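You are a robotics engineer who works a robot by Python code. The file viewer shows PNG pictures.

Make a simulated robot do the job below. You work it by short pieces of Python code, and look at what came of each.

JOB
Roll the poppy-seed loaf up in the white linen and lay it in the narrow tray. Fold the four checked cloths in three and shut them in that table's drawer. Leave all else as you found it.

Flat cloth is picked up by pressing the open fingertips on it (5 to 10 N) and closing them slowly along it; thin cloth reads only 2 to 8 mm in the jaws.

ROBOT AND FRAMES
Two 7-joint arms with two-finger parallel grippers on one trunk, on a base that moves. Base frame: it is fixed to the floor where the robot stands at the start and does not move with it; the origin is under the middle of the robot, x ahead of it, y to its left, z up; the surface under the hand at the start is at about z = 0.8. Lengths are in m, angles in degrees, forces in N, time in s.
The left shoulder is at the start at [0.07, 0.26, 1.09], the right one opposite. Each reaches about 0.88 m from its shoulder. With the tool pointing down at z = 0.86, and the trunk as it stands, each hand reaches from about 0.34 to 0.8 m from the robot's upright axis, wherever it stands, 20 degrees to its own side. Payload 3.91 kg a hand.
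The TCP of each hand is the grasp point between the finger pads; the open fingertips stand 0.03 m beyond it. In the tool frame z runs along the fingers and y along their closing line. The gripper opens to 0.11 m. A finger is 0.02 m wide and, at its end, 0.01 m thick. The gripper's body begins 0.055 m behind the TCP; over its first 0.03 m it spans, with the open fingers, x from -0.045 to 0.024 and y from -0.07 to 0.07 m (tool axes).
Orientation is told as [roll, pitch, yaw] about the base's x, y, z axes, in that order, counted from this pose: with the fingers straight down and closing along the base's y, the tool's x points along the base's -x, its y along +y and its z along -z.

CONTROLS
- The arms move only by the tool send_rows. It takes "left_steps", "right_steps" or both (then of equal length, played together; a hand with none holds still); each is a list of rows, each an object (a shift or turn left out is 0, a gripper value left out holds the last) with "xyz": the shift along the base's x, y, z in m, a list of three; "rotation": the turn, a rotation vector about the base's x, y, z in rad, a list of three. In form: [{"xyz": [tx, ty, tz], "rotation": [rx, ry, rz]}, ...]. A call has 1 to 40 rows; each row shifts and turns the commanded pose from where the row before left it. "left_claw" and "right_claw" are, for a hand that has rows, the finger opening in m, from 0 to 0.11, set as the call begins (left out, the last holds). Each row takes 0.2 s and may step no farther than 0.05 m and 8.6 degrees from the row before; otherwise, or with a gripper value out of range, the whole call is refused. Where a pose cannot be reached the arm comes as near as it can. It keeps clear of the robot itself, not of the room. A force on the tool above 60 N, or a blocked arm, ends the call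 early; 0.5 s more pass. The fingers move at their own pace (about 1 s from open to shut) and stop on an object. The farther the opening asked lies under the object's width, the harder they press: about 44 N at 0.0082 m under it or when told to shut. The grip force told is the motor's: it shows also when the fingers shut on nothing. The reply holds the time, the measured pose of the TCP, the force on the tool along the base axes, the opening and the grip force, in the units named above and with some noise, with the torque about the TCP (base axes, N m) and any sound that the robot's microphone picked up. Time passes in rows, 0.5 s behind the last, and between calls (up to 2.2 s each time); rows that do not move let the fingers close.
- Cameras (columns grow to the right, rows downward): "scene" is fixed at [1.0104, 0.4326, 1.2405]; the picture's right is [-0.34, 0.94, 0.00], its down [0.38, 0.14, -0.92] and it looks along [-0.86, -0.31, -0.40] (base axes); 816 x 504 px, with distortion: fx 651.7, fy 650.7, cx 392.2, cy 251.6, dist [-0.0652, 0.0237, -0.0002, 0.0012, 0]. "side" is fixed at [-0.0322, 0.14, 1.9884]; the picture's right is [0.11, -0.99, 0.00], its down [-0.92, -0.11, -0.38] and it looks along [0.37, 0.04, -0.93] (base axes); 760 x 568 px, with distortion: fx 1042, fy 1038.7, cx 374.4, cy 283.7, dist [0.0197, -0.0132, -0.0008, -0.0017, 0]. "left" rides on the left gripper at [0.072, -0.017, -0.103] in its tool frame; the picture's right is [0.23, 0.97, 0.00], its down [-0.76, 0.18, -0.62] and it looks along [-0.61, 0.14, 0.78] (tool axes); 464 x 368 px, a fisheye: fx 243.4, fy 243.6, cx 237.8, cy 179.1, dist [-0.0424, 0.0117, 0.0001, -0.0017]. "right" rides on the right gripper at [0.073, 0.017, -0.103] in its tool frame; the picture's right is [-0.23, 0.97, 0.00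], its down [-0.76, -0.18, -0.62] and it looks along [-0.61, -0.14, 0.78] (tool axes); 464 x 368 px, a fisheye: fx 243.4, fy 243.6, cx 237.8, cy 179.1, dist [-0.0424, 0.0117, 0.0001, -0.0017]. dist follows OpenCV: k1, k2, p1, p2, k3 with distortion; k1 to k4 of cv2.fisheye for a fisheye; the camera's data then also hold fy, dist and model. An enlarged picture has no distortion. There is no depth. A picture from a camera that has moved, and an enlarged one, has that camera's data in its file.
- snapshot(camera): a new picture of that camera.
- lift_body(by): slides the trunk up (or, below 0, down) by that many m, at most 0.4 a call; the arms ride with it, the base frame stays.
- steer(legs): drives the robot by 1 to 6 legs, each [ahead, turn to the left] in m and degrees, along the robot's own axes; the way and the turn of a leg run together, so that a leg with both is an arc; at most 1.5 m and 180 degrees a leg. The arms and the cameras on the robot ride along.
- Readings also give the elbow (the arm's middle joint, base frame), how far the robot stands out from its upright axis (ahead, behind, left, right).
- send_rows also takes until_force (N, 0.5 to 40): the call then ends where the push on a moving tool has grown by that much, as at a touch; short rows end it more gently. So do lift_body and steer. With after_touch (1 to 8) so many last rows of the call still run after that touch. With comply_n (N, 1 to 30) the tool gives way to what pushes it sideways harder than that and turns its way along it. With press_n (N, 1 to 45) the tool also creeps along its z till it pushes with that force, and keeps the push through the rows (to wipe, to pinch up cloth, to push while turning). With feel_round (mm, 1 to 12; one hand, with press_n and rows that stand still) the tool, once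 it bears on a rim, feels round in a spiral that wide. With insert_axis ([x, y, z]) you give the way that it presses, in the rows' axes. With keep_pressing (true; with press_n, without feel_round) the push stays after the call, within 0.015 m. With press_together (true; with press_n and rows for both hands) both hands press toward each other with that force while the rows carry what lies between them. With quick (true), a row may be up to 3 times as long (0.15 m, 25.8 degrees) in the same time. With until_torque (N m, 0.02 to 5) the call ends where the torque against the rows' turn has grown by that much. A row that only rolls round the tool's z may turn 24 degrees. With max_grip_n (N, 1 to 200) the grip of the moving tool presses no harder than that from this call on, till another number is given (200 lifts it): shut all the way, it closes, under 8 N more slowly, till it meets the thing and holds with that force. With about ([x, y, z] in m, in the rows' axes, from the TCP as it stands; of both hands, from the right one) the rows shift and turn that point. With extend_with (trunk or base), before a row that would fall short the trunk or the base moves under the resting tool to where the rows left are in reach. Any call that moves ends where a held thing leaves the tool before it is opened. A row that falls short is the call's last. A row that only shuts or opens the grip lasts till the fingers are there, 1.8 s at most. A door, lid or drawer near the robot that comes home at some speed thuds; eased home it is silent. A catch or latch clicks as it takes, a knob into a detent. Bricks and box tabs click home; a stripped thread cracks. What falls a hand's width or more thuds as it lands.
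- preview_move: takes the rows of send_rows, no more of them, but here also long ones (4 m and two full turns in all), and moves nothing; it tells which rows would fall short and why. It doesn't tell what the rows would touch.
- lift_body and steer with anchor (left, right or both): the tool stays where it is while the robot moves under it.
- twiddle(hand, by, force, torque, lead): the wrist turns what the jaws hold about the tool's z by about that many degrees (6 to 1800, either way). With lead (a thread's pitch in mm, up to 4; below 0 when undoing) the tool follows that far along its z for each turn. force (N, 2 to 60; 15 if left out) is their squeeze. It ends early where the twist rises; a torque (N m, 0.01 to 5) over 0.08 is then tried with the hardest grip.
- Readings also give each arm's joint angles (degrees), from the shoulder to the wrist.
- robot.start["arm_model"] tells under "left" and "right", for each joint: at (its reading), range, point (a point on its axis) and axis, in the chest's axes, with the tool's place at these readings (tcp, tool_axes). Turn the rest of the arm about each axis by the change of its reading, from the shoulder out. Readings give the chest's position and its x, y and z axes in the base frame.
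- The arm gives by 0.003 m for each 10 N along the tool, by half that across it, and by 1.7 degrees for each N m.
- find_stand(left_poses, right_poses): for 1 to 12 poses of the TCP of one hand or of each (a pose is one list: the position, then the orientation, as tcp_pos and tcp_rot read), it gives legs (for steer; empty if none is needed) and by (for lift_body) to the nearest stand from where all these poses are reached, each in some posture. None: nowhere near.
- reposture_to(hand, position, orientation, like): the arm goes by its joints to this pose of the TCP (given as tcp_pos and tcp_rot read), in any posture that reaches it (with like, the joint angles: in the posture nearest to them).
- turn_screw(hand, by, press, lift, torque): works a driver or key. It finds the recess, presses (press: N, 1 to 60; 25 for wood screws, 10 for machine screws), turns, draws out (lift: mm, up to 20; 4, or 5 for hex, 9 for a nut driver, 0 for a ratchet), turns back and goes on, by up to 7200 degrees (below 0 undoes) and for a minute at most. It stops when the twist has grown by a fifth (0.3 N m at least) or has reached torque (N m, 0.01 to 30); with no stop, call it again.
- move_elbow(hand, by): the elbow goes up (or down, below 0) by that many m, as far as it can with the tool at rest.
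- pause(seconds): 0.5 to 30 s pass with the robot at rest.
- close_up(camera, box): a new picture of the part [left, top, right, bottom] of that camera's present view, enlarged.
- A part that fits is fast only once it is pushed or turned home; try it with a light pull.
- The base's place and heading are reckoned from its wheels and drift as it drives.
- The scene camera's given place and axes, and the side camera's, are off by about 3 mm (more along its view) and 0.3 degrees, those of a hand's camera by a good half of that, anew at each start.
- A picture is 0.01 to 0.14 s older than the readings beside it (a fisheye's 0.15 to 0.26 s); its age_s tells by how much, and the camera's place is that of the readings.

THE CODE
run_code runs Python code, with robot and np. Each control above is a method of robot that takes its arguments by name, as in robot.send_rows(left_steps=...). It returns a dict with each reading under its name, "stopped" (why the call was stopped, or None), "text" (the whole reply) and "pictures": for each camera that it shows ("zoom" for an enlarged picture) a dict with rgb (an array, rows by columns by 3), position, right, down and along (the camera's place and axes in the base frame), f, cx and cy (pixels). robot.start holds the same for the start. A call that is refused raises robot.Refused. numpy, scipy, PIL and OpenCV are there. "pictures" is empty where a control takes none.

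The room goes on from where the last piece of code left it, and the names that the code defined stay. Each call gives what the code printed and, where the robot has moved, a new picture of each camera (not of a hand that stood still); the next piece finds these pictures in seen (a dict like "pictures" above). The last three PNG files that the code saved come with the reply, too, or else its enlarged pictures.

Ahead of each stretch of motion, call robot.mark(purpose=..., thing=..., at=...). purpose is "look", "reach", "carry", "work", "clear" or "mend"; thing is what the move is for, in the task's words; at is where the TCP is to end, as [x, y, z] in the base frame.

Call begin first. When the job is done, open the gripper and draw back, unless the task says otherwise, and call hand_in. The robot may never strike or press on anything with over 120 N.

Request:
begin()

```text
The code runs in /workdir/runs/start0.
t: 0.0
left_tcp_pos: [0.4727, 0.4432, 1.0662]
left_tcp_rot: [0.0, 0.0, 0.0]
left_wrist_force: [0.0, 0.0, 0.0]
left_ft_torque: [0.0, 0.0, 0.0]
left_opening: 0.11
left_grasp_force: 0.0
left_joint angles: [-26.9, 138.9, 30.3, 99.1, -74.8, 40.5, 129.2]
left_elbow: [0.228, 0.497, 1.342]
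right_tcp_pos: [0.4546, -0.047, 1.0412]
right_tcp_rot: [0.1, -0.1, 0.2]
right_wrist_force: [0.0, 0.0, 0.0]
right_ft_torque: [0.0, 0.0, 0.0]
right_opening: 0.11
right_grasp_force: 0.1
right_joint angles: [149.6, -1.7, -135.5, 106.6, -28.7, 45.7, -160.9]
right_elbow: [0.28, -0.227, 1.405]
trunk travel left (down, up): [-0.6, 0.34]
robot x, y, heading: [-0.0038, -0.0004, 0.1]
stands out: [0.53, 0.28, 0.58, 0.33]
chest position: [0.0002, 0.0002, 1.09]
chest axes: [[1.0, 0.0, -0.0001], [0.0, 1.0, -0.0002], [0.0001, 0.0002, 1.0]]
at 0 s; pictures: scene, right, left, side
```

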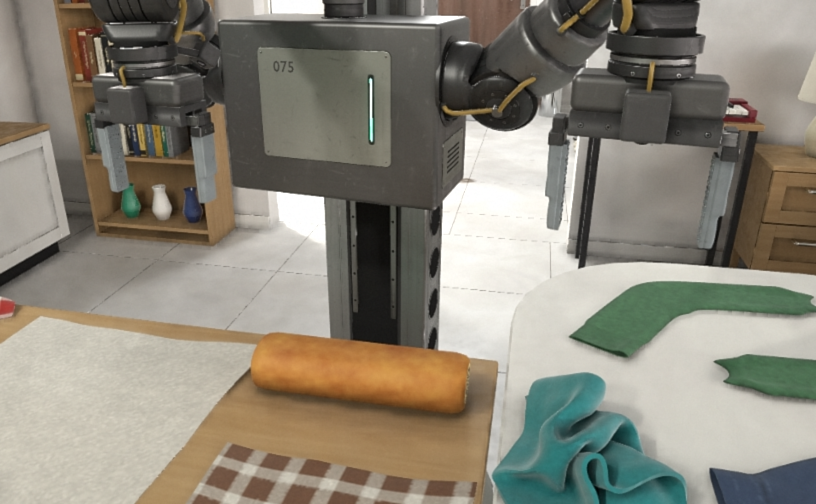

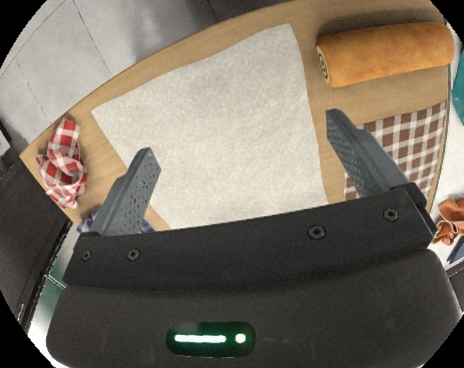

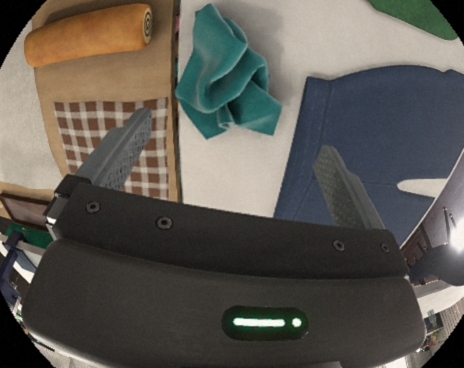

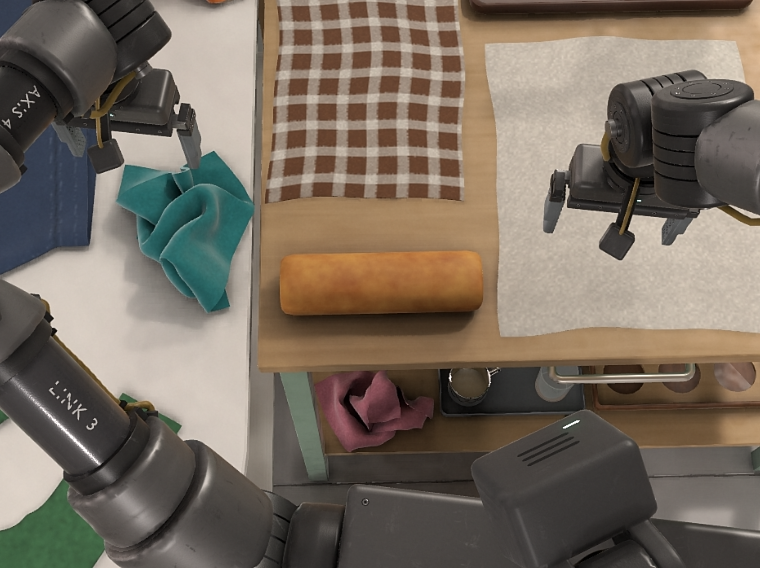

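```python
import json, cv2
from PIL import Image
print(robot.start.keys())
print({k:v for k,v in robot.start.items() if k not in('pictures','text')})
for k,p in robot.start['pictures'].items():
    print(k,{a:b for a,b in p.items() if a!='rgb'})
    im=Image.fromarray(p['rgb']); im=im.resize((im.width*2,im.height*2),Image.LANCZOS); im.save(f's_{k}.png')
print([m for m in dir(robot) if not m.startswith('_')])
```

```text
dict_keys(['stopped', 'text', 't', 'left_tcp_pos', 'left_tcp_rot', 'left_wrist_force', 'left_ft_torque', 'left_opening', 'left_grasp_force', 'left_joint angles', 'left_elbow', 'right_tcp_pos', 'right_tcp_rot', 'right_wrist_force', 'right_ft_torque', 'right_opening', 'right_grasp_force', 'right_joint angles', 'right_elbow', 'trunk travel left (down, up)', 'robot x, y, heading', 'stands out', 'chest position', 'chest axes', 'pictures', 'arm_model'])
{'stopped': None, 't': 0.0, 'left_tcp_pos': [0.4727, 0.4432, 1.0662], 'left_tcp_rot': [0.0, 0.0, 0.0], 'left_wrist_force': [0.0, 0.0, 0.0], 'left_ft_torque': [0.0, 0.0, 0.0], 'left_opening': 0.11, 'left_grasp_force': 0.0, 'left_joint angles': [-26.9, 138.9, 30.3, 99.1, -74.8, 40.5, 129.2], 'left_elbow': [0.228, 0.497, 1.342], 'right_tcp_pos': [0.4546, -0.047, 1.0412], 'right_tcp_rot': [0.1, -0.1, 0.2], 'right_wrist_force': [0.0, 0.0, 0.0], 'right_ft_torque': [0.0, 0.0, 0.0], 'right_opening': 0.11, 'right_grasp_force': 0.1, 'right_joint angles': [149.6, -1.7, -135.5, 106.6, -28.7, 45.7, -160.9], 'right_elbow': [0.28, -0.227, 1.405], 'trunk travel left (down, up)': [-0.6, 0.34], 'robot x, y, heading': [-0.0038, -0.0004, 0.1], 'stands out': [0.53, 0.28, 0.58, 0.33], 'chest position': [0.0002, 0.0002, 1.09], 'chest axes': [[1.0, 0.0, -0.0001], [0.0, 1.0, -0.0002], [0.0001, 0.0002, 1.0]], 'arm_model': {'left': {'at':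 [-26.88, 138.93, 30.31, 99.07, -74.84, 40.48, 129.24], 'range': [[-66.0, 170.0], [-23.0, 147.0], [-147.0, 147.0], [2.0, 144.0], [-84.0, 84.0], [-115.0, 115.0], [-172.0, 172.0]], 'point': [[0.0698, 0.1876, 0.0001], [0.0698, 0.2599, 0.0001], [0.1085, 0.3345, 0.0765], [0.2273, 0.4967, 0.2517], [0.4406, 0.4037, 0.2256], [0.4725, 0.4427, 0.1666], [0.4724, 0.4427, 0.1116]], 'axis': [[0.0, -1.0, -0.0002], [0.892, 0.0001, -0.4521], [-0.3408, -0.6568, -0.6726], [0.1938, 0.651, -0.7339], [-0.4816, -0.5886, -0.6493], [-0.7743, 0.6328, 0.0006], [0.0004, -0.0005, 1.0]], 'slides': [False, False, False, False, False, False, False], 'tcp': [0.4724, 0.4428, -0.0234], 'tool_axes': [[-1.0, 0.0004, 0.0004], [0.0004, 1.0, 0.0005], [-0.0004, 0.0005, -1.0]]}, 'right': {'at': [149.61, -1.75, -135.54, 106.58, -28.69, 45.75, -160.88], 'range': [[-66.0, 170.0], [-23.0, 147.0], [-147.0, 147.0], [2.0, 144.0], [-84.0, 84.0], [-115.0, 115.0], [-172.0, 172.0]], 'point': [[0.0698, -0.188, 0.0], [0.0698, -0.2604, 0.0], [0.1272, -0.2569, 0.0979], [0.2799, -0.2272, 0.3146], [0.4014, -0.0664, 0.1954], [0.4539, -0.0479, 0.1414], [0.454, -0.0477, 0.0864]], 'axis': [[0.0, -1.0, -0.0002], [0.8627, 0.0001, -0.5058], [0.5055, 0.0303, 0.8623], [-0.6152, 0.7134, 0.3356], [0.6572, 0.2288, 0.7182], [-0.3305, 0.9438, 0.0017], [0.002, 0.0025, -1.0]], 'slides': [False, False, False, False, False, False, False], 'tcp': [0.4543, -0.0474, -0.0486], 'tool_axes': [[-1.0, -0.0031, -0.002], [-0.0031, 1.0, 0.0025], [0.002, 0.0025, -1.0]]}}}
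scene {'position': array([1.0104, 0.4326, 1.2405]), 'right': array([-0.343 ,  0.9393,  0.    ]), 'down': array([ 0.3764,  0.1375, -0.9162]), 'along': array([-0.8606, -0.3143, -0.4007]), 'f': 651.7, 'cx': 392.2, 'cy': 251.6, 'fy': 650.7, 'dist': array([-0.0652,  0.0237, -0.0002,  0.0012,  0.    ]), 'model': 'radial', 'age_s': 0.085}
right {'position': array([ 0.3812, -0.0303,  1.1444]), 'right': array([0.2256, 0.9742, 0.0028]), 'down': array([ 0.7608, -0.1779,  0.6241]), 'along': array([ 0.6086, -0.1386, -0.7813]), 'f': 243.4, 'cx': 237.8, 'cy': 179.1, 'fy': 243.6, 'dist': array([-0.0424,  0.0117,  0.0001, -0.0017]), 'model': 'fisheye', 'age_s': 0.208}
left {'position': array([0.4008, 0.4258, 1.1701]), 'right': array([-2.255e-01,  9.742e-01,  8.000e-04]), 'down': array([0.7623, 0.176 , 0.6228]), 'along': array([ 0.6066,  0.1411, -0.7823]), 'f': 243.4, 'cx': 237.8, 'cy': 179.1, 'fy': 243.6, 'dist': array([-0.0424,  0.0117,  0.0001, -0.0017]), 'model': 'fisheye', 'age_s': 0.204}
side {'position': array([-0.0322,  0.14  ,  1.9884]), 'right': array([ 0.1148, -0.9934,  0.    ]), 'down': array([-0.9204, -0.1064, -0.3762]), 'along': array([ 0.3737,  0.0432, -0.9265]), 'f': 1042.0, 'cx': 374.4, 'cy': 283.7, 'fy': 1038.7, 'dist': array([ 0.0197, -0.0132, -0.0008, -0.0017,  0.    ]), 'model': 'radial', 'age_s': 0.077}
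['Refused', 'start']
at 0 s; pictures: s_right.png, s_left.png, s_side.png
```

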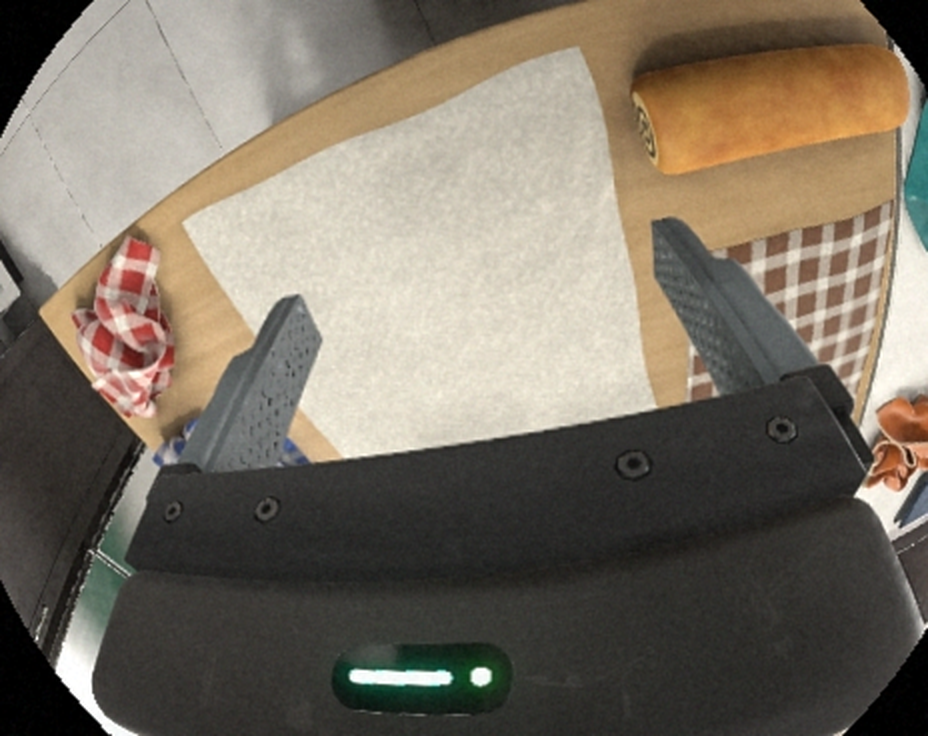

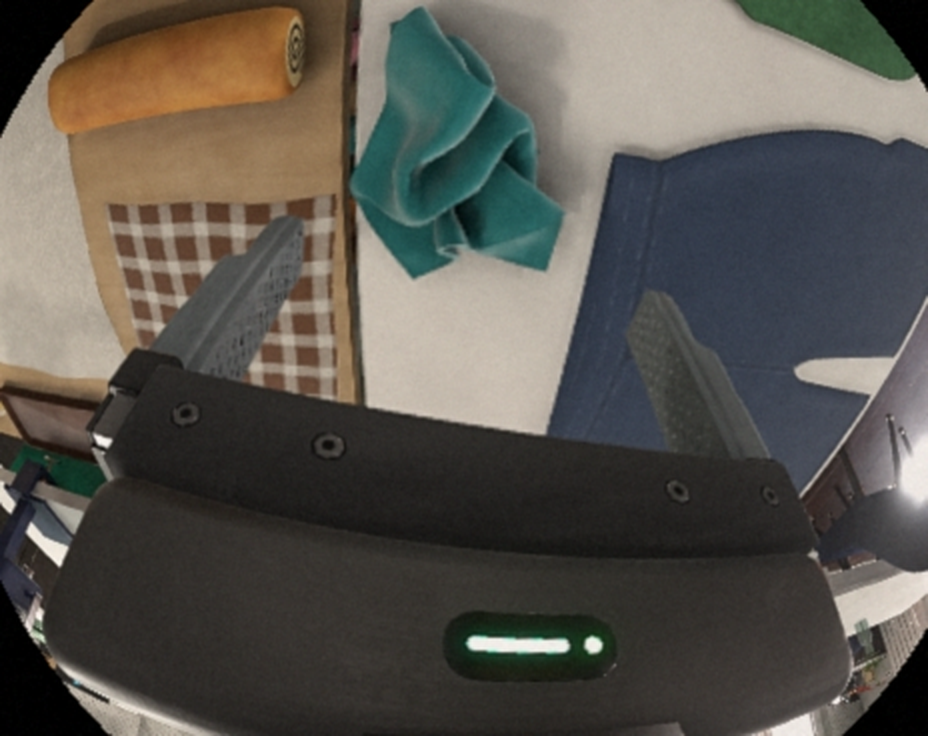

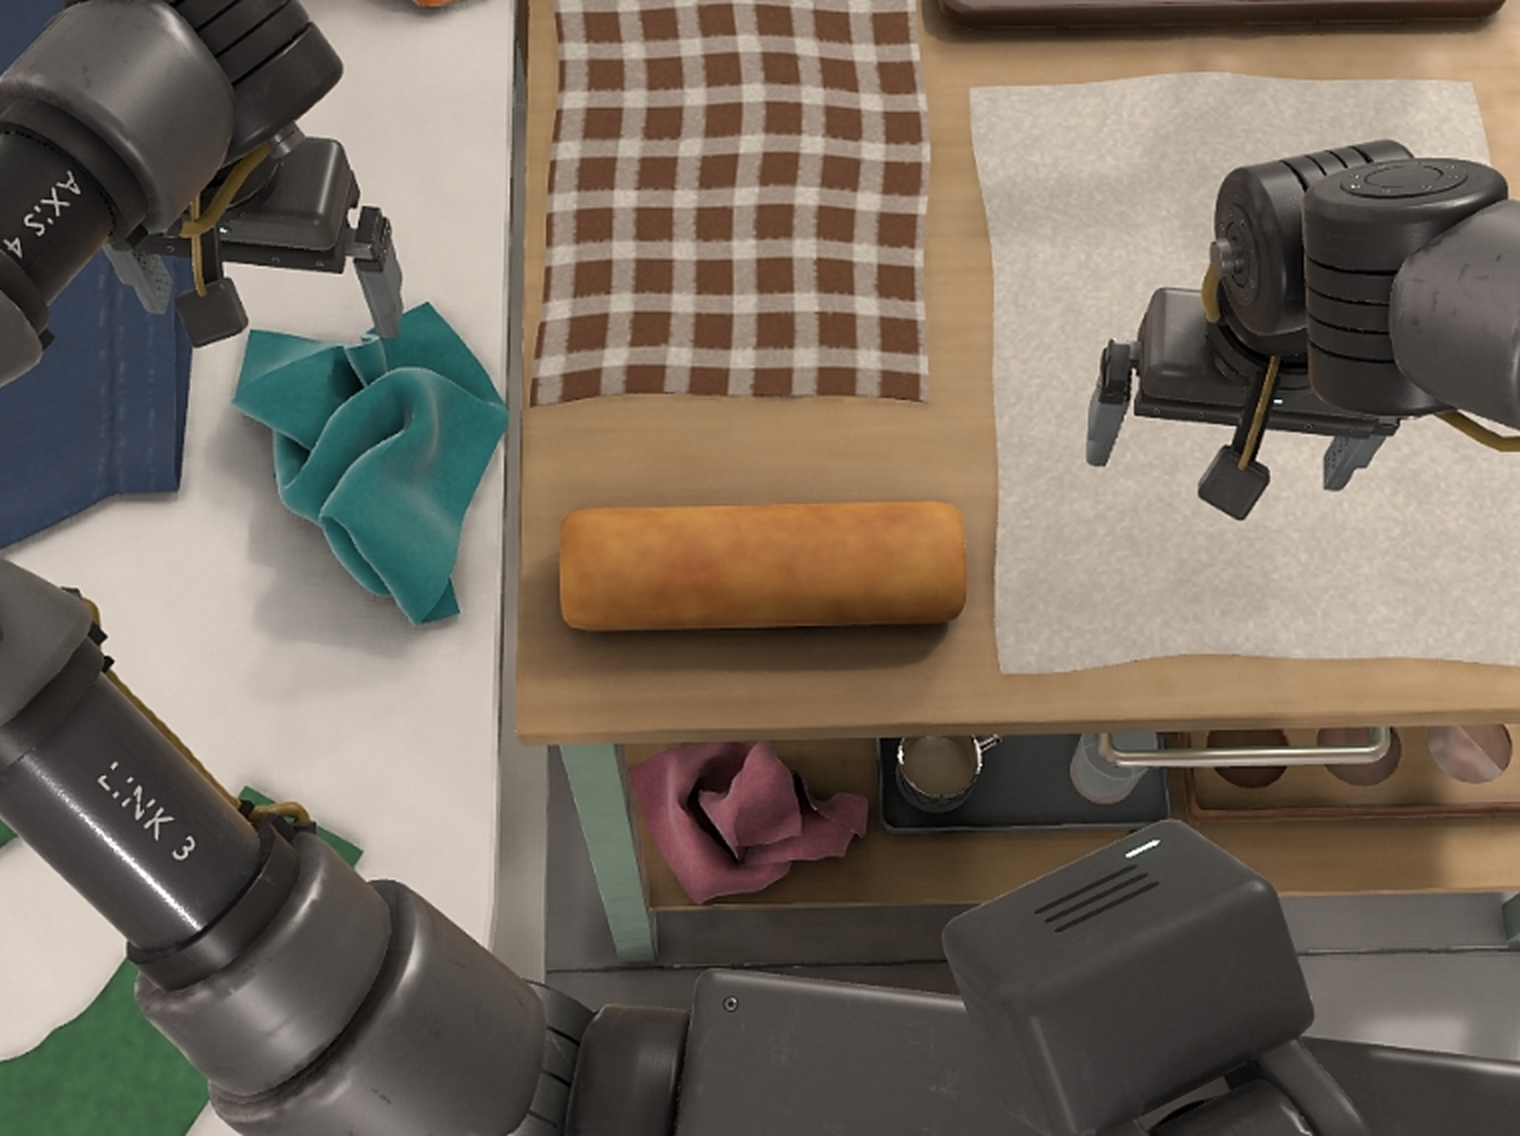

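```python
from scipy.spatial.transform import Rotation as Rot
from PIL import ImageDraw
def proj(c,P):
    P=np.asarray(P,float); d=P-np.asarray(c['position'])
    x=d@np.asarray(c['right']); y=d@np.asarray(c['down']); z=d@np.asarray(c['along'])
    f=c['f']; fy=c.get('fy',f); m=c.get('model'); D=c.get('dist')
    if m=='fisheye':
        r=np.hypot(x,y)+1e-12; th=np.arctan2(r,z)
        td=th*(1+D[0]*th**2+D[1]*th**4+D[2]*th**6+D[3]*th**8)
        u=f*td*x/r+c['cx']; v=fy*td*y/r+c['cy']
        bad=th>1.45
    else:
        bad=z<0.01
        a=x/np.maximum(z,1e-3); b=y/np.maximum(z,1e-3)
        if D is not None and len(D)==5:
            r2=a*a+b*b; k=1+D[0]*r2+D[1]*r2*r2+D[4]*r2**3
            bad=bad|(r2>1.2)
            a,b=a*k+2*D[2]*a*b+D[3]*(r2+2*a*a), b*k+D[2]*(r2+2*b*b)+2*D[3]*a*b
        u=f*a+c['cx']; v=fy*b+c['cy']
    u=np.where(bad,-1e4,u); v=np.where(bad,-1e4,v)
    return np.stack([u,v],-1)
def ray(c,uv):
    f=c['f']; fy=c.get('fy',f); m=c.get('model'); D=c.get('dist')
    a=(uv[0]-c['cx'])/f; b=(uv[1]-c['cy'])/fy
    if m=='fisheye':
        td=np.hypot(a,b)+1e-12; th=td
        for _ in range(30): th=td/(1+D[0]*th**2+D[1]*th**4+D[2]*th**6+D[3]*th**8)
        v=np.array([np.sin(th)*a/td,np.sin(th)*b/td,np.cos(th)])
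    else:
        if D is not None and len(D)==5:
            a,b=cv2.undistortPoints(np.array([[[a,b]]],float),np.eye(3),np.asarray(D,float))[0,0]
        v=np.array([a,b,1.])
    d=v[0]*np.asarray(c['right'])+v[1]*np.asarray(c['down'])+v[2]*np.asarray(c['along'])
    return np.asarray(c['position']),d/np.linalg.norm(d)
def onz(c,uv,z):
    o,d=ray(c,uv); return o+d*(z-o[2])/d[2]
def tri(*obs):
    A=np.zeros((3,3));b=np.zeros(3); L=[]
    for c,uv in obs:
        o,d=ray(c,uv); M=np.eye(3)-np.outer(d,d); A+=M;b+=M@o;L.append((M,o))
    p=np.linalg.solve(A,b); return p.round(4),[round(float(np.linalg.norm(M@(p-o))),4) for M,o in L]
def ortho(c,z,xr,yr,s=1200,name=None,grid=0.05,frame=None):
    # picture up = +x, left = +y (of frame)
    H=int((xr[1]-xr[0])*s); W=int((yr[1]-yr[0])*s)
    X=xr[1]-(np.arange(H)+.5)/s; Y=yr[1]-(np.arange(W)+.5)/s
    XX,YY=np.meshgrid(X,Y,indexing='ij'); P=np.stack([XX,YY,np.full_like(XX,z)],-1)
    if frame is not None: P=frame(P)
    uv=proj(c,P).astype(np.float32)
    im=cv2.remap(c['rgb'],uv[...,0],uv[...,1],cv2.INTER_CUBIC)
    im=Image.fromarray(im)
    if grid:
        d=ImageDraw.Draw(im,'RGBA')
        for x in np.arange(np.ceil(xr[0]/grid)*grid,xr[1],grid):
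            r=(xr[1]-x)*s; d.line([(0,r),(W,r)],fill=(0,255,255,70)); d.text((2,r),f'{x:.2f}',fill=(255,255,0,255))
        for y in np.arange(np.ceil(yr[0]/grid)*grid,yr[1],grid):
            q=(yr[1]-y)*s; d.line([(q,0),(q,H)],fill=(0,255,255,70)); d.text((q+2,2),f'{y:.2f}',fill=(255,255,0,255))
    if name: im.save(name)
    return im
np.set_printoptions(precision=4,suppress=True)
S0=robot.start['pictures']
print('linen near-left corner',tri((S0['side'],(500.5,336.5)),(S0['right'],(290,23.5)),(S0['scene'],(254,343))))
print('brown near-right',tri((S0['side'],(464.5,201)),(S0['left'],(54,102)),(S0['scene'],(228,443))))
print('brown near-left',tri((S0['side'],(265.5,202)),(S0['left'],(167,97.5)),(S0['scene'],(476,482))))
print('linen near-right',tri((S0['right'],(91,110)),(S0['scene'],(42,317))))
print('table corner',tri((S0['side'],(258,367)),(S0['scene'],(498,361))))
ortho(S0['right'],0.8,(0.2,1.0),(-0.7,0.4),1100,'o1.png')
ortho(S0['side'],0.8,(0.2,1.0),(-0.7,0.4),1100,'o2.png')
ortho(S0['left'],0.8,(0.2,1.3),(-0.7,0.6),1000,'o3.png')
```

```text
linen near-left corner (array([0.4012, 0.0331, 0.8029]), [0.0067, 0.0049, 0.0094])
brown near-right (array([0.5772, 0.0957, 0.7988]), [0.0031, 0.0034, 0.0009])
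brown near-left (array([0.545 , 0.3447, 0.8014]), [0.0027, 0.0034, 0.0014])
linen near-right (array([ 0.4433, -0.3   ,  0.7988]), [0.0028, 0.0028])
table corner (array([0.326 , 0.3216, 0.7949]), [0.0001, 0.0001])
at 0 s; pictures: o1.png, o2.png, o3.png
```

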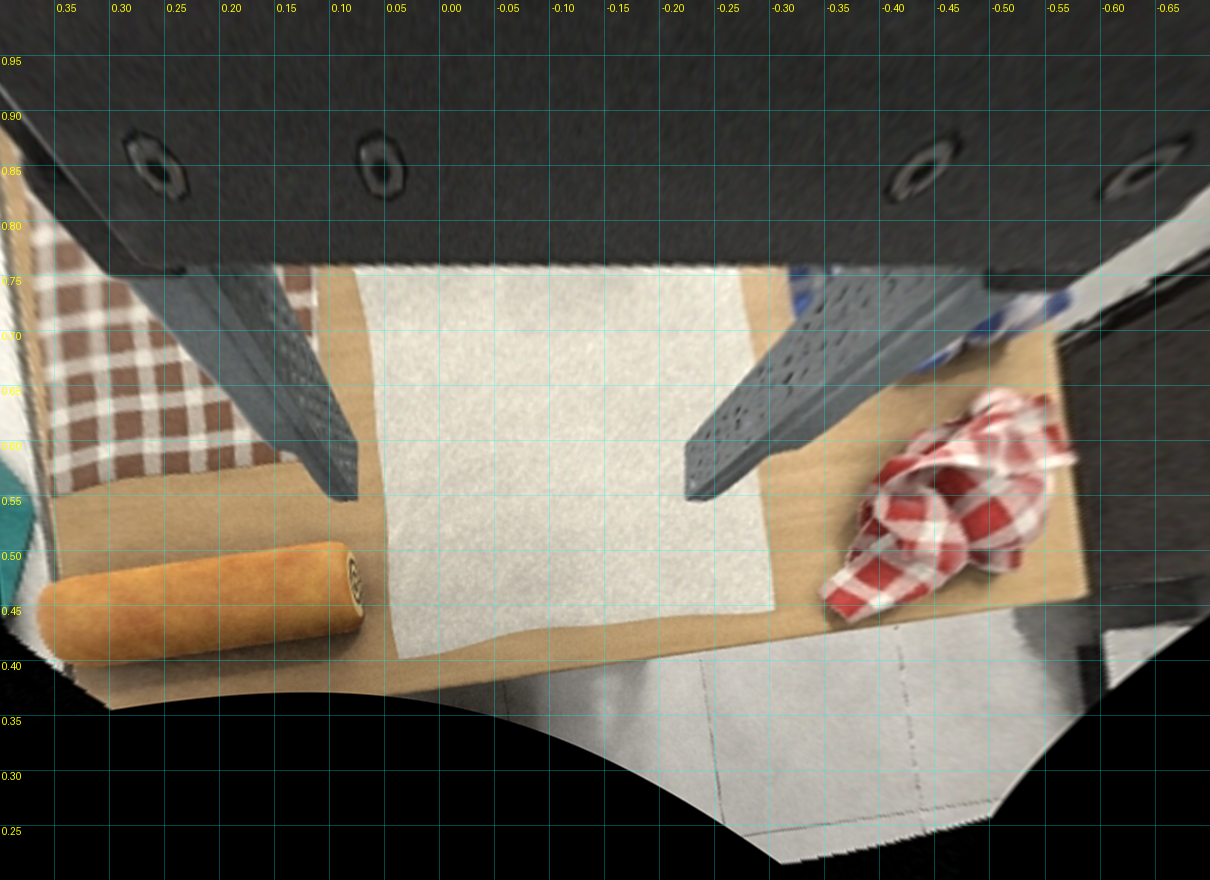

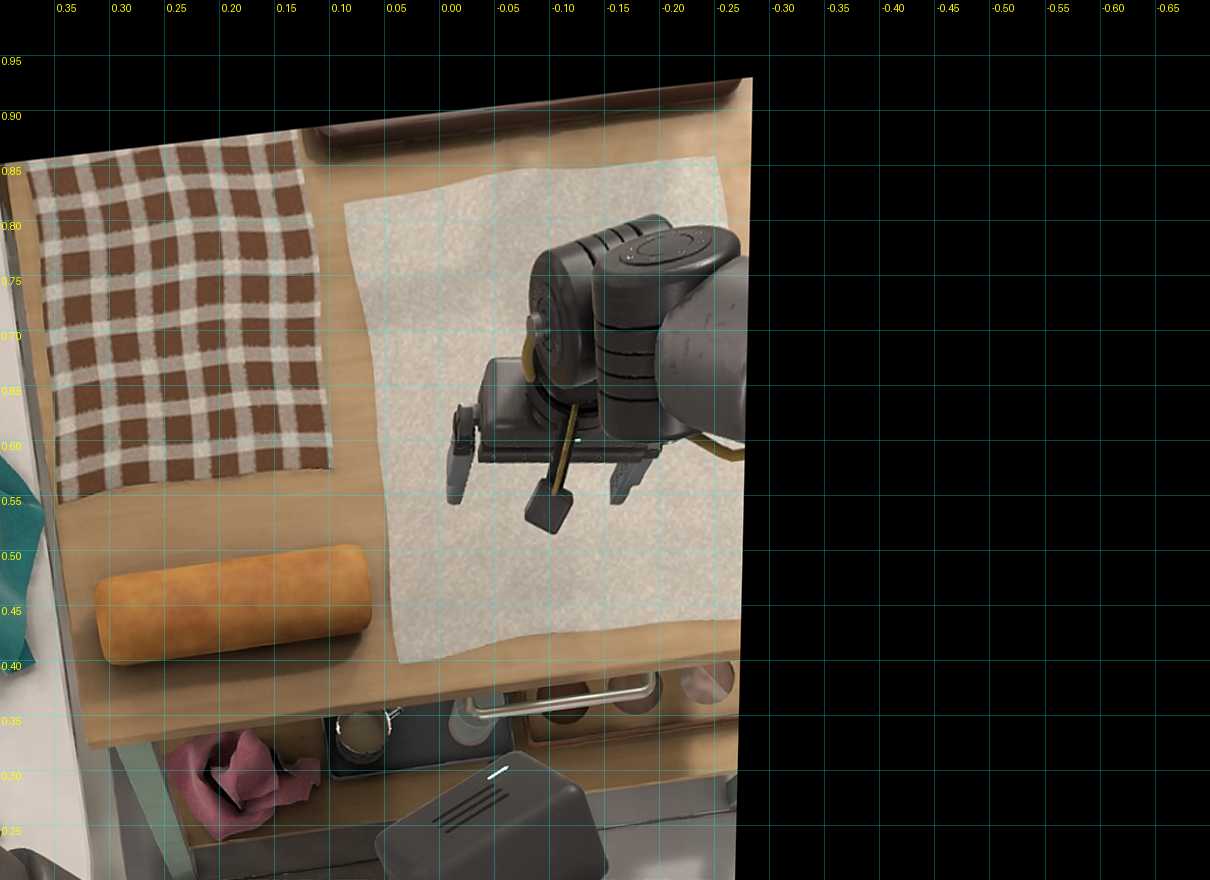

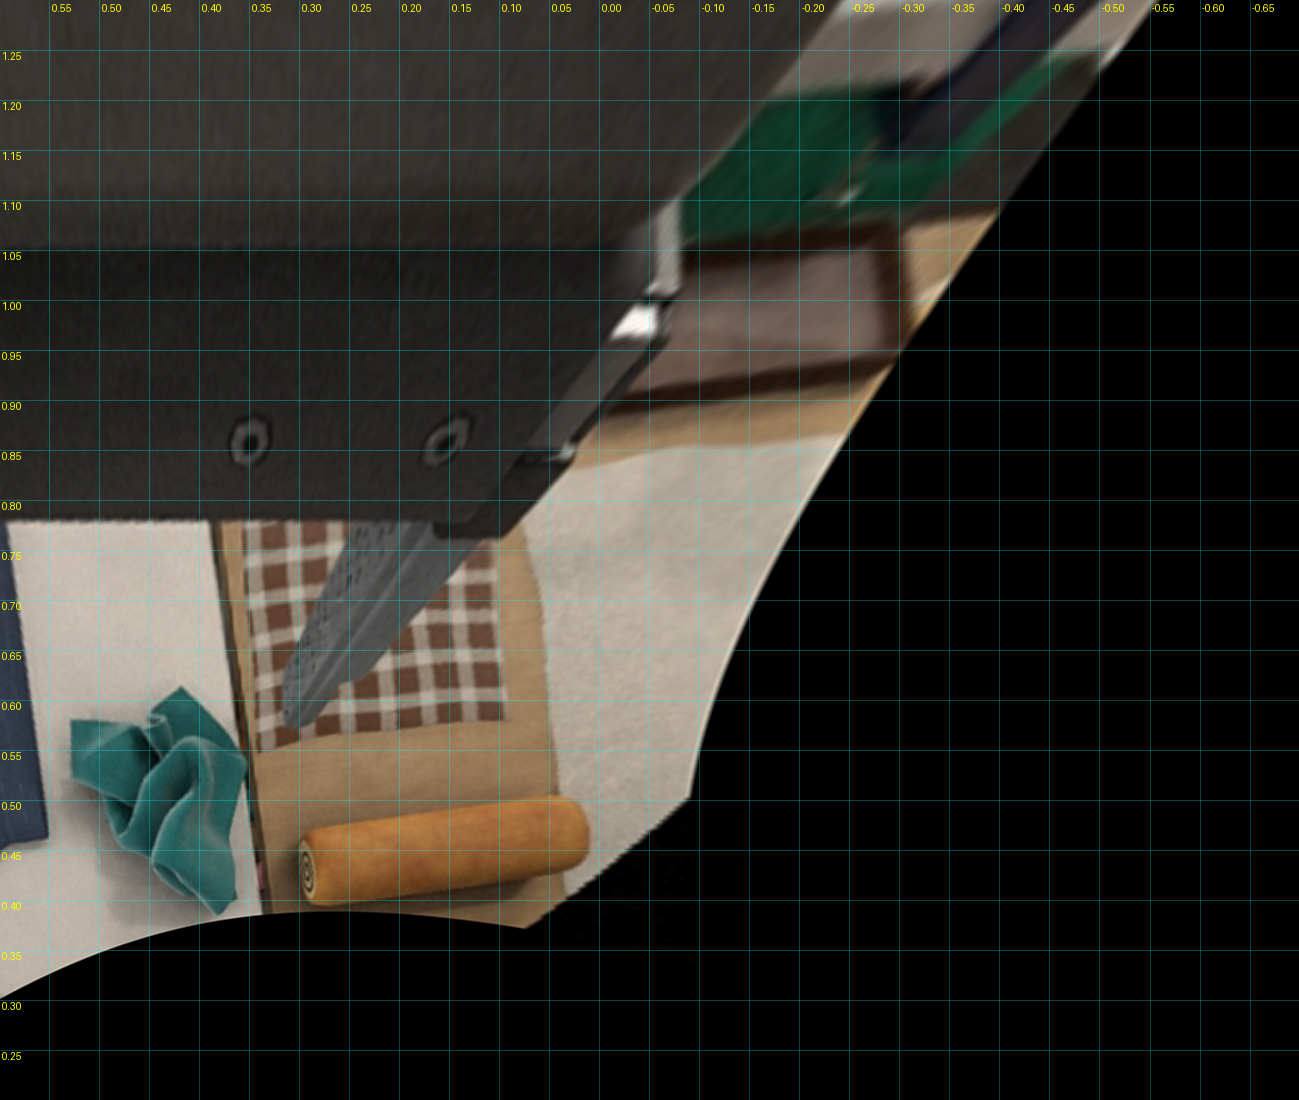

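```python
import time
r=robot.close_up(camera='side',box=[460,300,760,500]); Z1=r['pictures']['zoom']; print({a:b for a,b in Z1.items() if a!='rgb'},Z1['rgb'].shape); print(r['text'])
r=robot.close_up(camera='right',box=[0,90,190,280]); Z2=r['pictures']['zoom']
r=robot.close_up(camera='left',box=[0,150,120,300]); Z3=r['pictures']['zoom']
```

```text
{'position': array([-0.0322,  0.14  ,  1.9884]), 'right': array([ 0.1148, -0.9934,  0.    ]), 'down': array([-0.9204, -0.1064, -0.3762]), 'along': array([ 0.3737,  0.0432, -0.9265]), 'f': 2642.0, 'cx': -217.2, 'cy': -11.8, 'age_s': 0.077} (568, 760, 3)
2.54 times; it has an f, cx and cy of its own
at 0 s; pictures: 002_zoom.png, 003_zoom.png, 004_zoom.png
```

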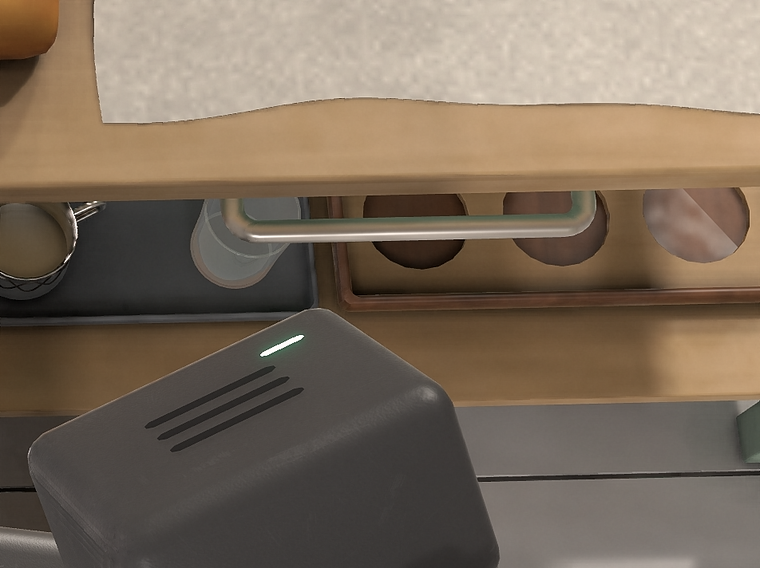

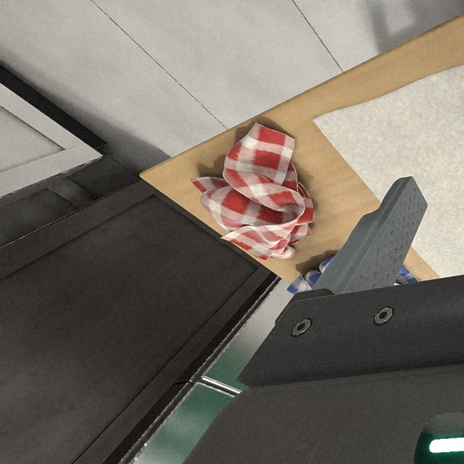

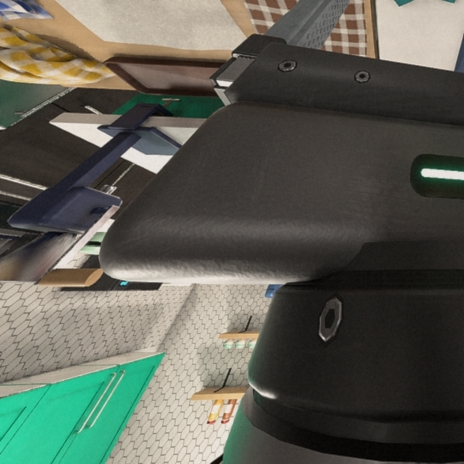

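```python
def cu(cam,box):
    return robot.close_up(camera=cam,box=[int(b) for b in box])['pictures']['zoom']
Z4=cu('left',[0,140,70,230]); 
Z5=cu('side',[440,0,760,120]);
Z6=cu('side',[250,200,520,380]);
print({a:b for a,b in Z4.items() if a!='rgb'})
```

```text
{'position': array([0.4008, 0.4258, 1.1701]), 'right': array([-0.2255,  0.9742,  0.0008]), 'down': array([0.7623, 0.176 , 0.6228]), 'along': array([ 0.6066,  0.1411, -0.7823]), 'f': 581.4, 'cx': 955.8, 'cy': 207.0, 'age_s': 0.204}
at 0 s; pictures: 005_zoom.png, 006_zoom.png, 007_zoom.png
```

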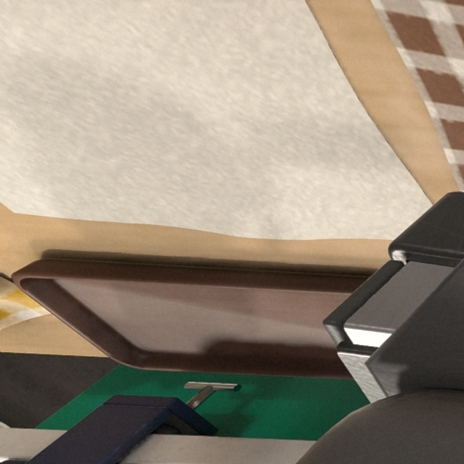

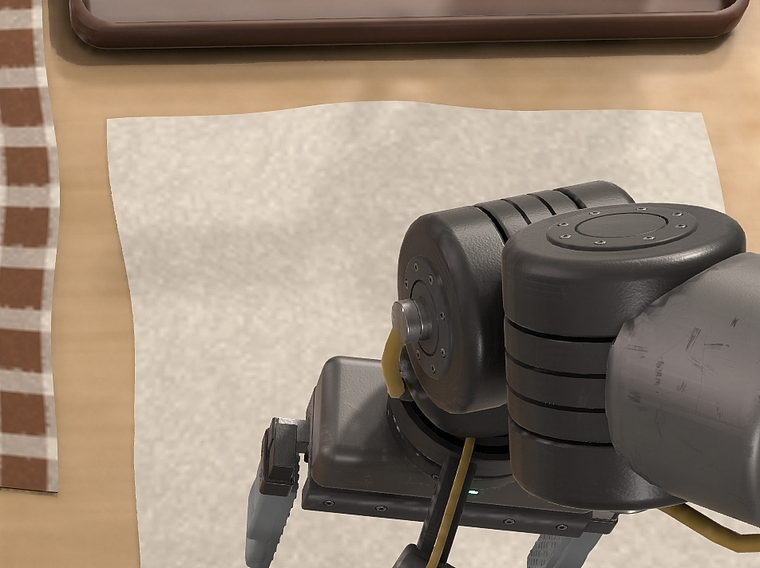

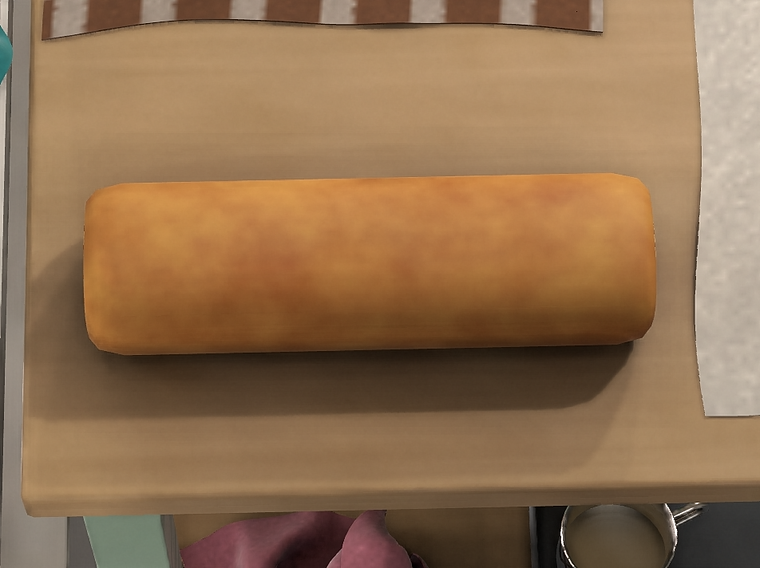

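```python
Z7=cu('scene',[220,280,520,470]); Z8=cu('scene',[0,260,260,480]); Z9=cu('right',[300,0,464,130])
```

```text
at 0 s; pictures: 008_zoom.png, 009_zoom.png, 010_zoom.png
```

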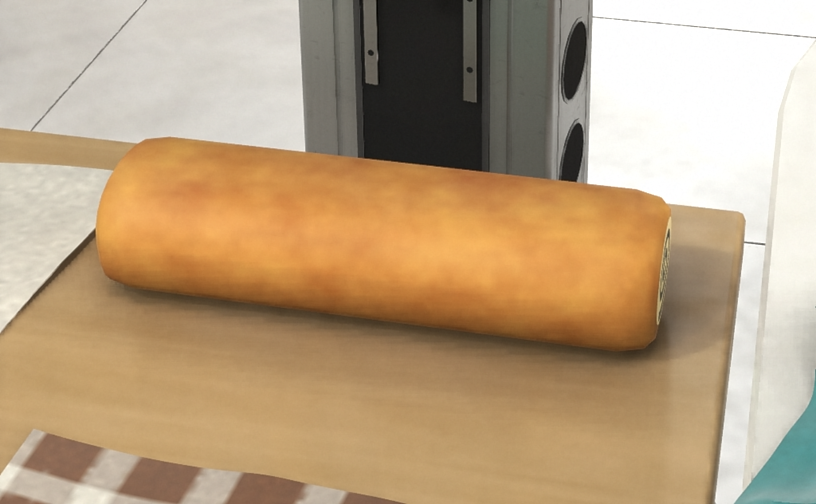

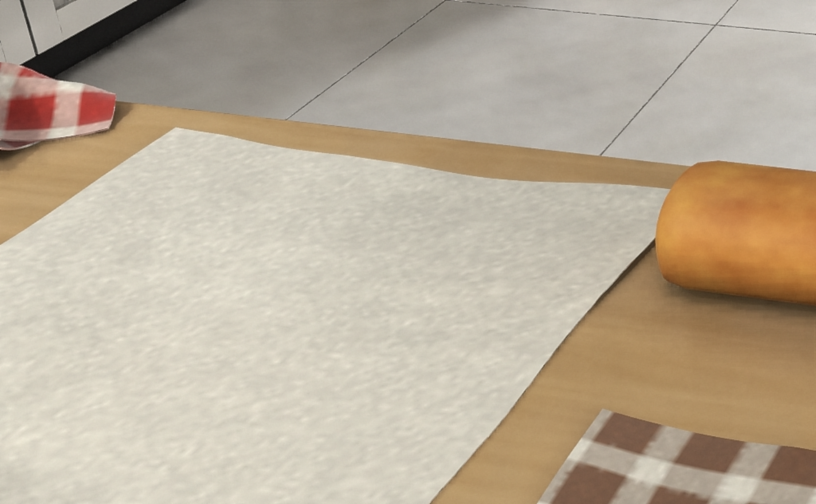

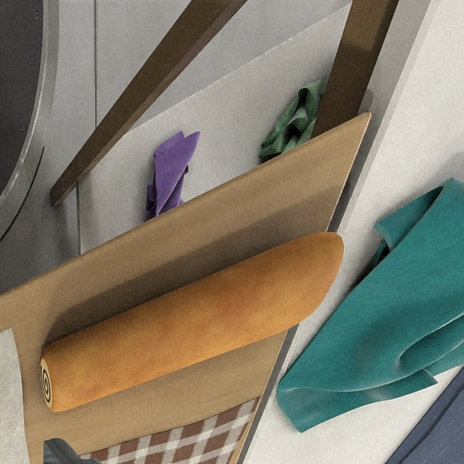

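```python
a=onz(Z8,(120,102),0.8); b=onz(Z8,(690,164),0.8); c=onz(Z7,(742,213),0.8)
print(a,b,c, np.degrees(np.arctan2(a[0]-c[0],c[1]-a[1])))
a=onz(Z6,(30,497),0.8); b=onz(Z1,(755,168),0.8); print(a,b,np.degrees(np.arctan2(b[0]-a[0],a[1]-b[1])))
print('right corner',onz(Z2,(139,175),0.8), 'left corner',onz(Z9,(371,112),0.8))
# leg bottom, shelf
for uv in [(308,480),(328,479),(755,470)]: print('floor',onz(S0['side'],uv,0))
# loaf: tangent planes
def plane(c,p,q):
    o,d1=ray(c,p);_,d2=ray(c,q);n=np.cross(d1,d2);return o,n/np.linalg.norm(n)
pl=[plane(Z6,(130,183),(610,173)),plane(Z6,(130,355),(625,344)),plane(Z7,(170,137),(635,189)),plane(Z7,(130,285),(630,350))]
from scipy.optimize import least_squares
def res(p):
    out=[]
    for y in (0.1,0.28):
        P=np.array([p[0]-(y-0.19)*p[1],y,p[2]])
        for o,n in pl: out.append(abs((P-o)@n)-p[3])
    return out
s=least_squares(res,[0.44,0.13,0.835,0.035]); print(s.x,s.fun)
print('ends',onz(Z6,(84,268),s.x[2]),onz(Z6,(655,258),s.x[2]))
# tray
print('tray corner',tri((Z5,(747,5)),(Z4,(14,277))))
for uv in [(70,10),(100,28),(720,14),(748,0)]: print(onz(Z5,uv,0.82))
for uv in [(14,277),(40,262),(130,365),(345,378),(370,272)]: print(onz(Z4,uv,0.82))
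print('table far',onz(Z4,(0,352),0.8),onz(Z4,(105,357),0.8))
print('linen far',onz(Z5,(107,119),0.8),onz(Z5,(702,113),0.8), 'near',onz(Z1,(103,123),0.8),onz(Z8,(176,127),0.8))
```

```text
[ 0.4318 -0.3574  0.8   ] [0.3742 0.0237 0.8   ] [0.3346 0.3221 0.8   ] 8.142582453326058
[0.3267 0.3179 0.8   ] [ 0.4088 -0.2714  0.8   ] 7.928208337741189
right corner [ 0.4596 -0.5872  0.8   ] left corner [0.33   0.3234 0.8   ]
floor [0.3516 0.312  0.    ]
floor [0.3578 0.2743 0.    ]
floor [ 0.4692 -0.5372  0.    ]
[0.4399 0.1405 0.8215 0.035 ] [ 0.0018  0.0019 -0.0021 -0.0017  0.0021  0.0017 -0.0017 -0.002 ]
ends [0.4245 0.3077 0.8215] [0.4573 0.0645 0.8215]
tray corner (array([ 0.9217, -0.2705,  0.8208]), [0.0022, 0.0022])
[0.8717 0.1141 0.82  ]
[0.8613 0.0961 0.82  ]
[ 0.9117 -0.2556  0.82  ]
[ 0.9234 -0.2718  0.82  ]
[ 0.9263 -0.2737  0.82  ]
[ 0.9003 -0.2394  0.82  ]
[ 1.0472 -0.2553  0.82  ]
[ 1.0238 -0.0589  0.82  ]
[0.8518 0.023  0.82  ]
table far [ 1.0885 -0.4086  0.8   ] [ 1.0743 -0.3106  0.8   ]
linen far [0.8142 0.0866 0.8   ] [ 0.8574 -0.251   0.8   ] near [0.3959 0.0362 0.8   ] [ 0.4443 -0.2974  0.8   ]
at 0 s; pictures: none, as the robot has not moved
```

```python
Z10=cu('left',[110,0,170,60]); Z11=cu('right',[300,25,370,95]); Z12=cu('left',[20,0,170,100])
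```

```text
at 0 s; pictures: 011_zoom.png, 012_zoom.png, 013_zoom.png
```

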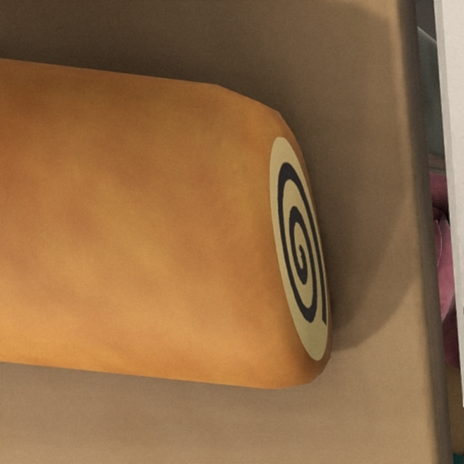

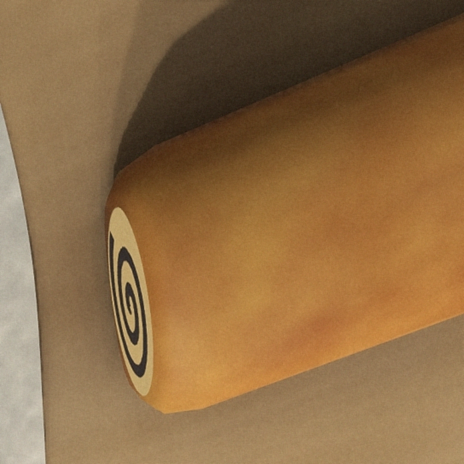

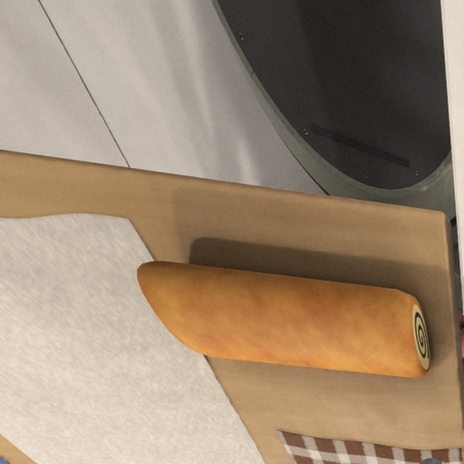

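```python
TH=np.radians(8.1); O=np.array([0.330,0.322,0.])   # table frame: origin near-left corner; u ahead, v left (v<0 on the table)
U=np.array([np.cos(TH),np.sin(TH),0]); V=np.array([-np.sin(TH),np.cos(TH),0]); Zv=np.array([0,0,1.])
def W(p):
    p=np.asarray(p,float); return O+p[...,0:1]*U+p[...,1:2]*V+p[...,2:3]*Zv
def T(P):
    d=np.asarray(P,float)-O; return np.stack([d@U,d@V,d@Zv],-1)
p,e=tri((Z10,(301,250)),(Z7,(664,265))); print('left end centre',p,T(p),e)
def endview(c,v,name):
    s=5000; us=np.linspace(0.04,0.14,500); zs=np.linspace(0.88,0.78,500)
    UU,ZZ=np.meshgrid(us,zs); P=W(np.stack([UU,np.full_like(UU,v),ZZ],-1))
    uv=proj(c,P).astype(np.float32); return cv2.remap(c['rgb'],uv[...,0],uv[...,1],cv2.INTER_CUBIC)
vl=T(p)[1]
Image.fromarray(np.hstack([endview(Z10,vl,''),endview(Z7,vl,''),endview(Z11,-0.272,'')])).save('ends.png')
print(T(onz(Z6,(84,268),0.83)),T(onz(Z6,(655,258),0.83)))
for P in [[0.8142,0.0866,0.8],[0.8574,-0.251,0.8],[0.3959,0.0362,0.8],[0.4443,-0.2974,0.8],[0.9217,-0.2705,0.82],[0.8717,0.1141,0.82],[1.0472,-0.2553,0.82],[1.0743,-0.3106,0.8],[0.4596,-0.5872,0.8],[0.5772,0.0957,0.8],[0.545,0.3447,0.8]]: print(T(P))
for pitch in (0,-25,-45):
    print(pitch,robot.find_stand(right_poses=[list(W([0.575,-0.48,0.84]))+[0,pitch,8]])['text'])
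print('base edge', [onz(Z12,uv,z) for uv in [(212,0),(270,120),(330,195)] for z in (0.1,0.3)])
```

```text
left end centre [0.4274 0.3055 0.8286] [ 0.0941 -0.0301  0.8286] [0.0012, 0.0012]
[ 0.0881 -0.0283  0.83  ] [ 0.0863 -0.2718  0.83  ]
[ 0.4462 -0.3013  0.8   ]
[ 0.4414 -0.6416  0.8   ]
[ 0.025  -0.2922  0.8   ]
[ 0.0259 -0.6293  0.8   ]
[ 0.5023 -0.67    0.82  ]
[ 0.507  -0.2822  0.82  ]
[ 0.6287 -0.6726  0.82  ]
[ 0.6477 -0.7312  0.8   ]
[ 0.0002 -0.9184  0.8   ]
[ 0.2128 -0.2589  0.8   ]
[ 0.2161 -0.0078  0.8   ]
0 legs: [[0.075, 0.0], [0.0, 60.0]]
by: 0.0
-25 legs: [[0.075, 0.0], [0.0, 60.0]]
by: 0.0
-45 legs: [[0.075, 0.0], [0.0, 60.0]]
by: 0.0
base edge [array([ 0.0299, -0.3336,  0.1   ]), array([ 0.0993, -0.1916,  0.3   ]), array([ 0.1526, -0.2762,  0.1   ]), array([ 0.199, -0.145,  0.3  ]), array([ 0.2379, -0.1695,  0.1   ]), array([ 0.2684, -0.0583,  0.3   ])]
at 0 s; pictures: scene, side, ends.png
```

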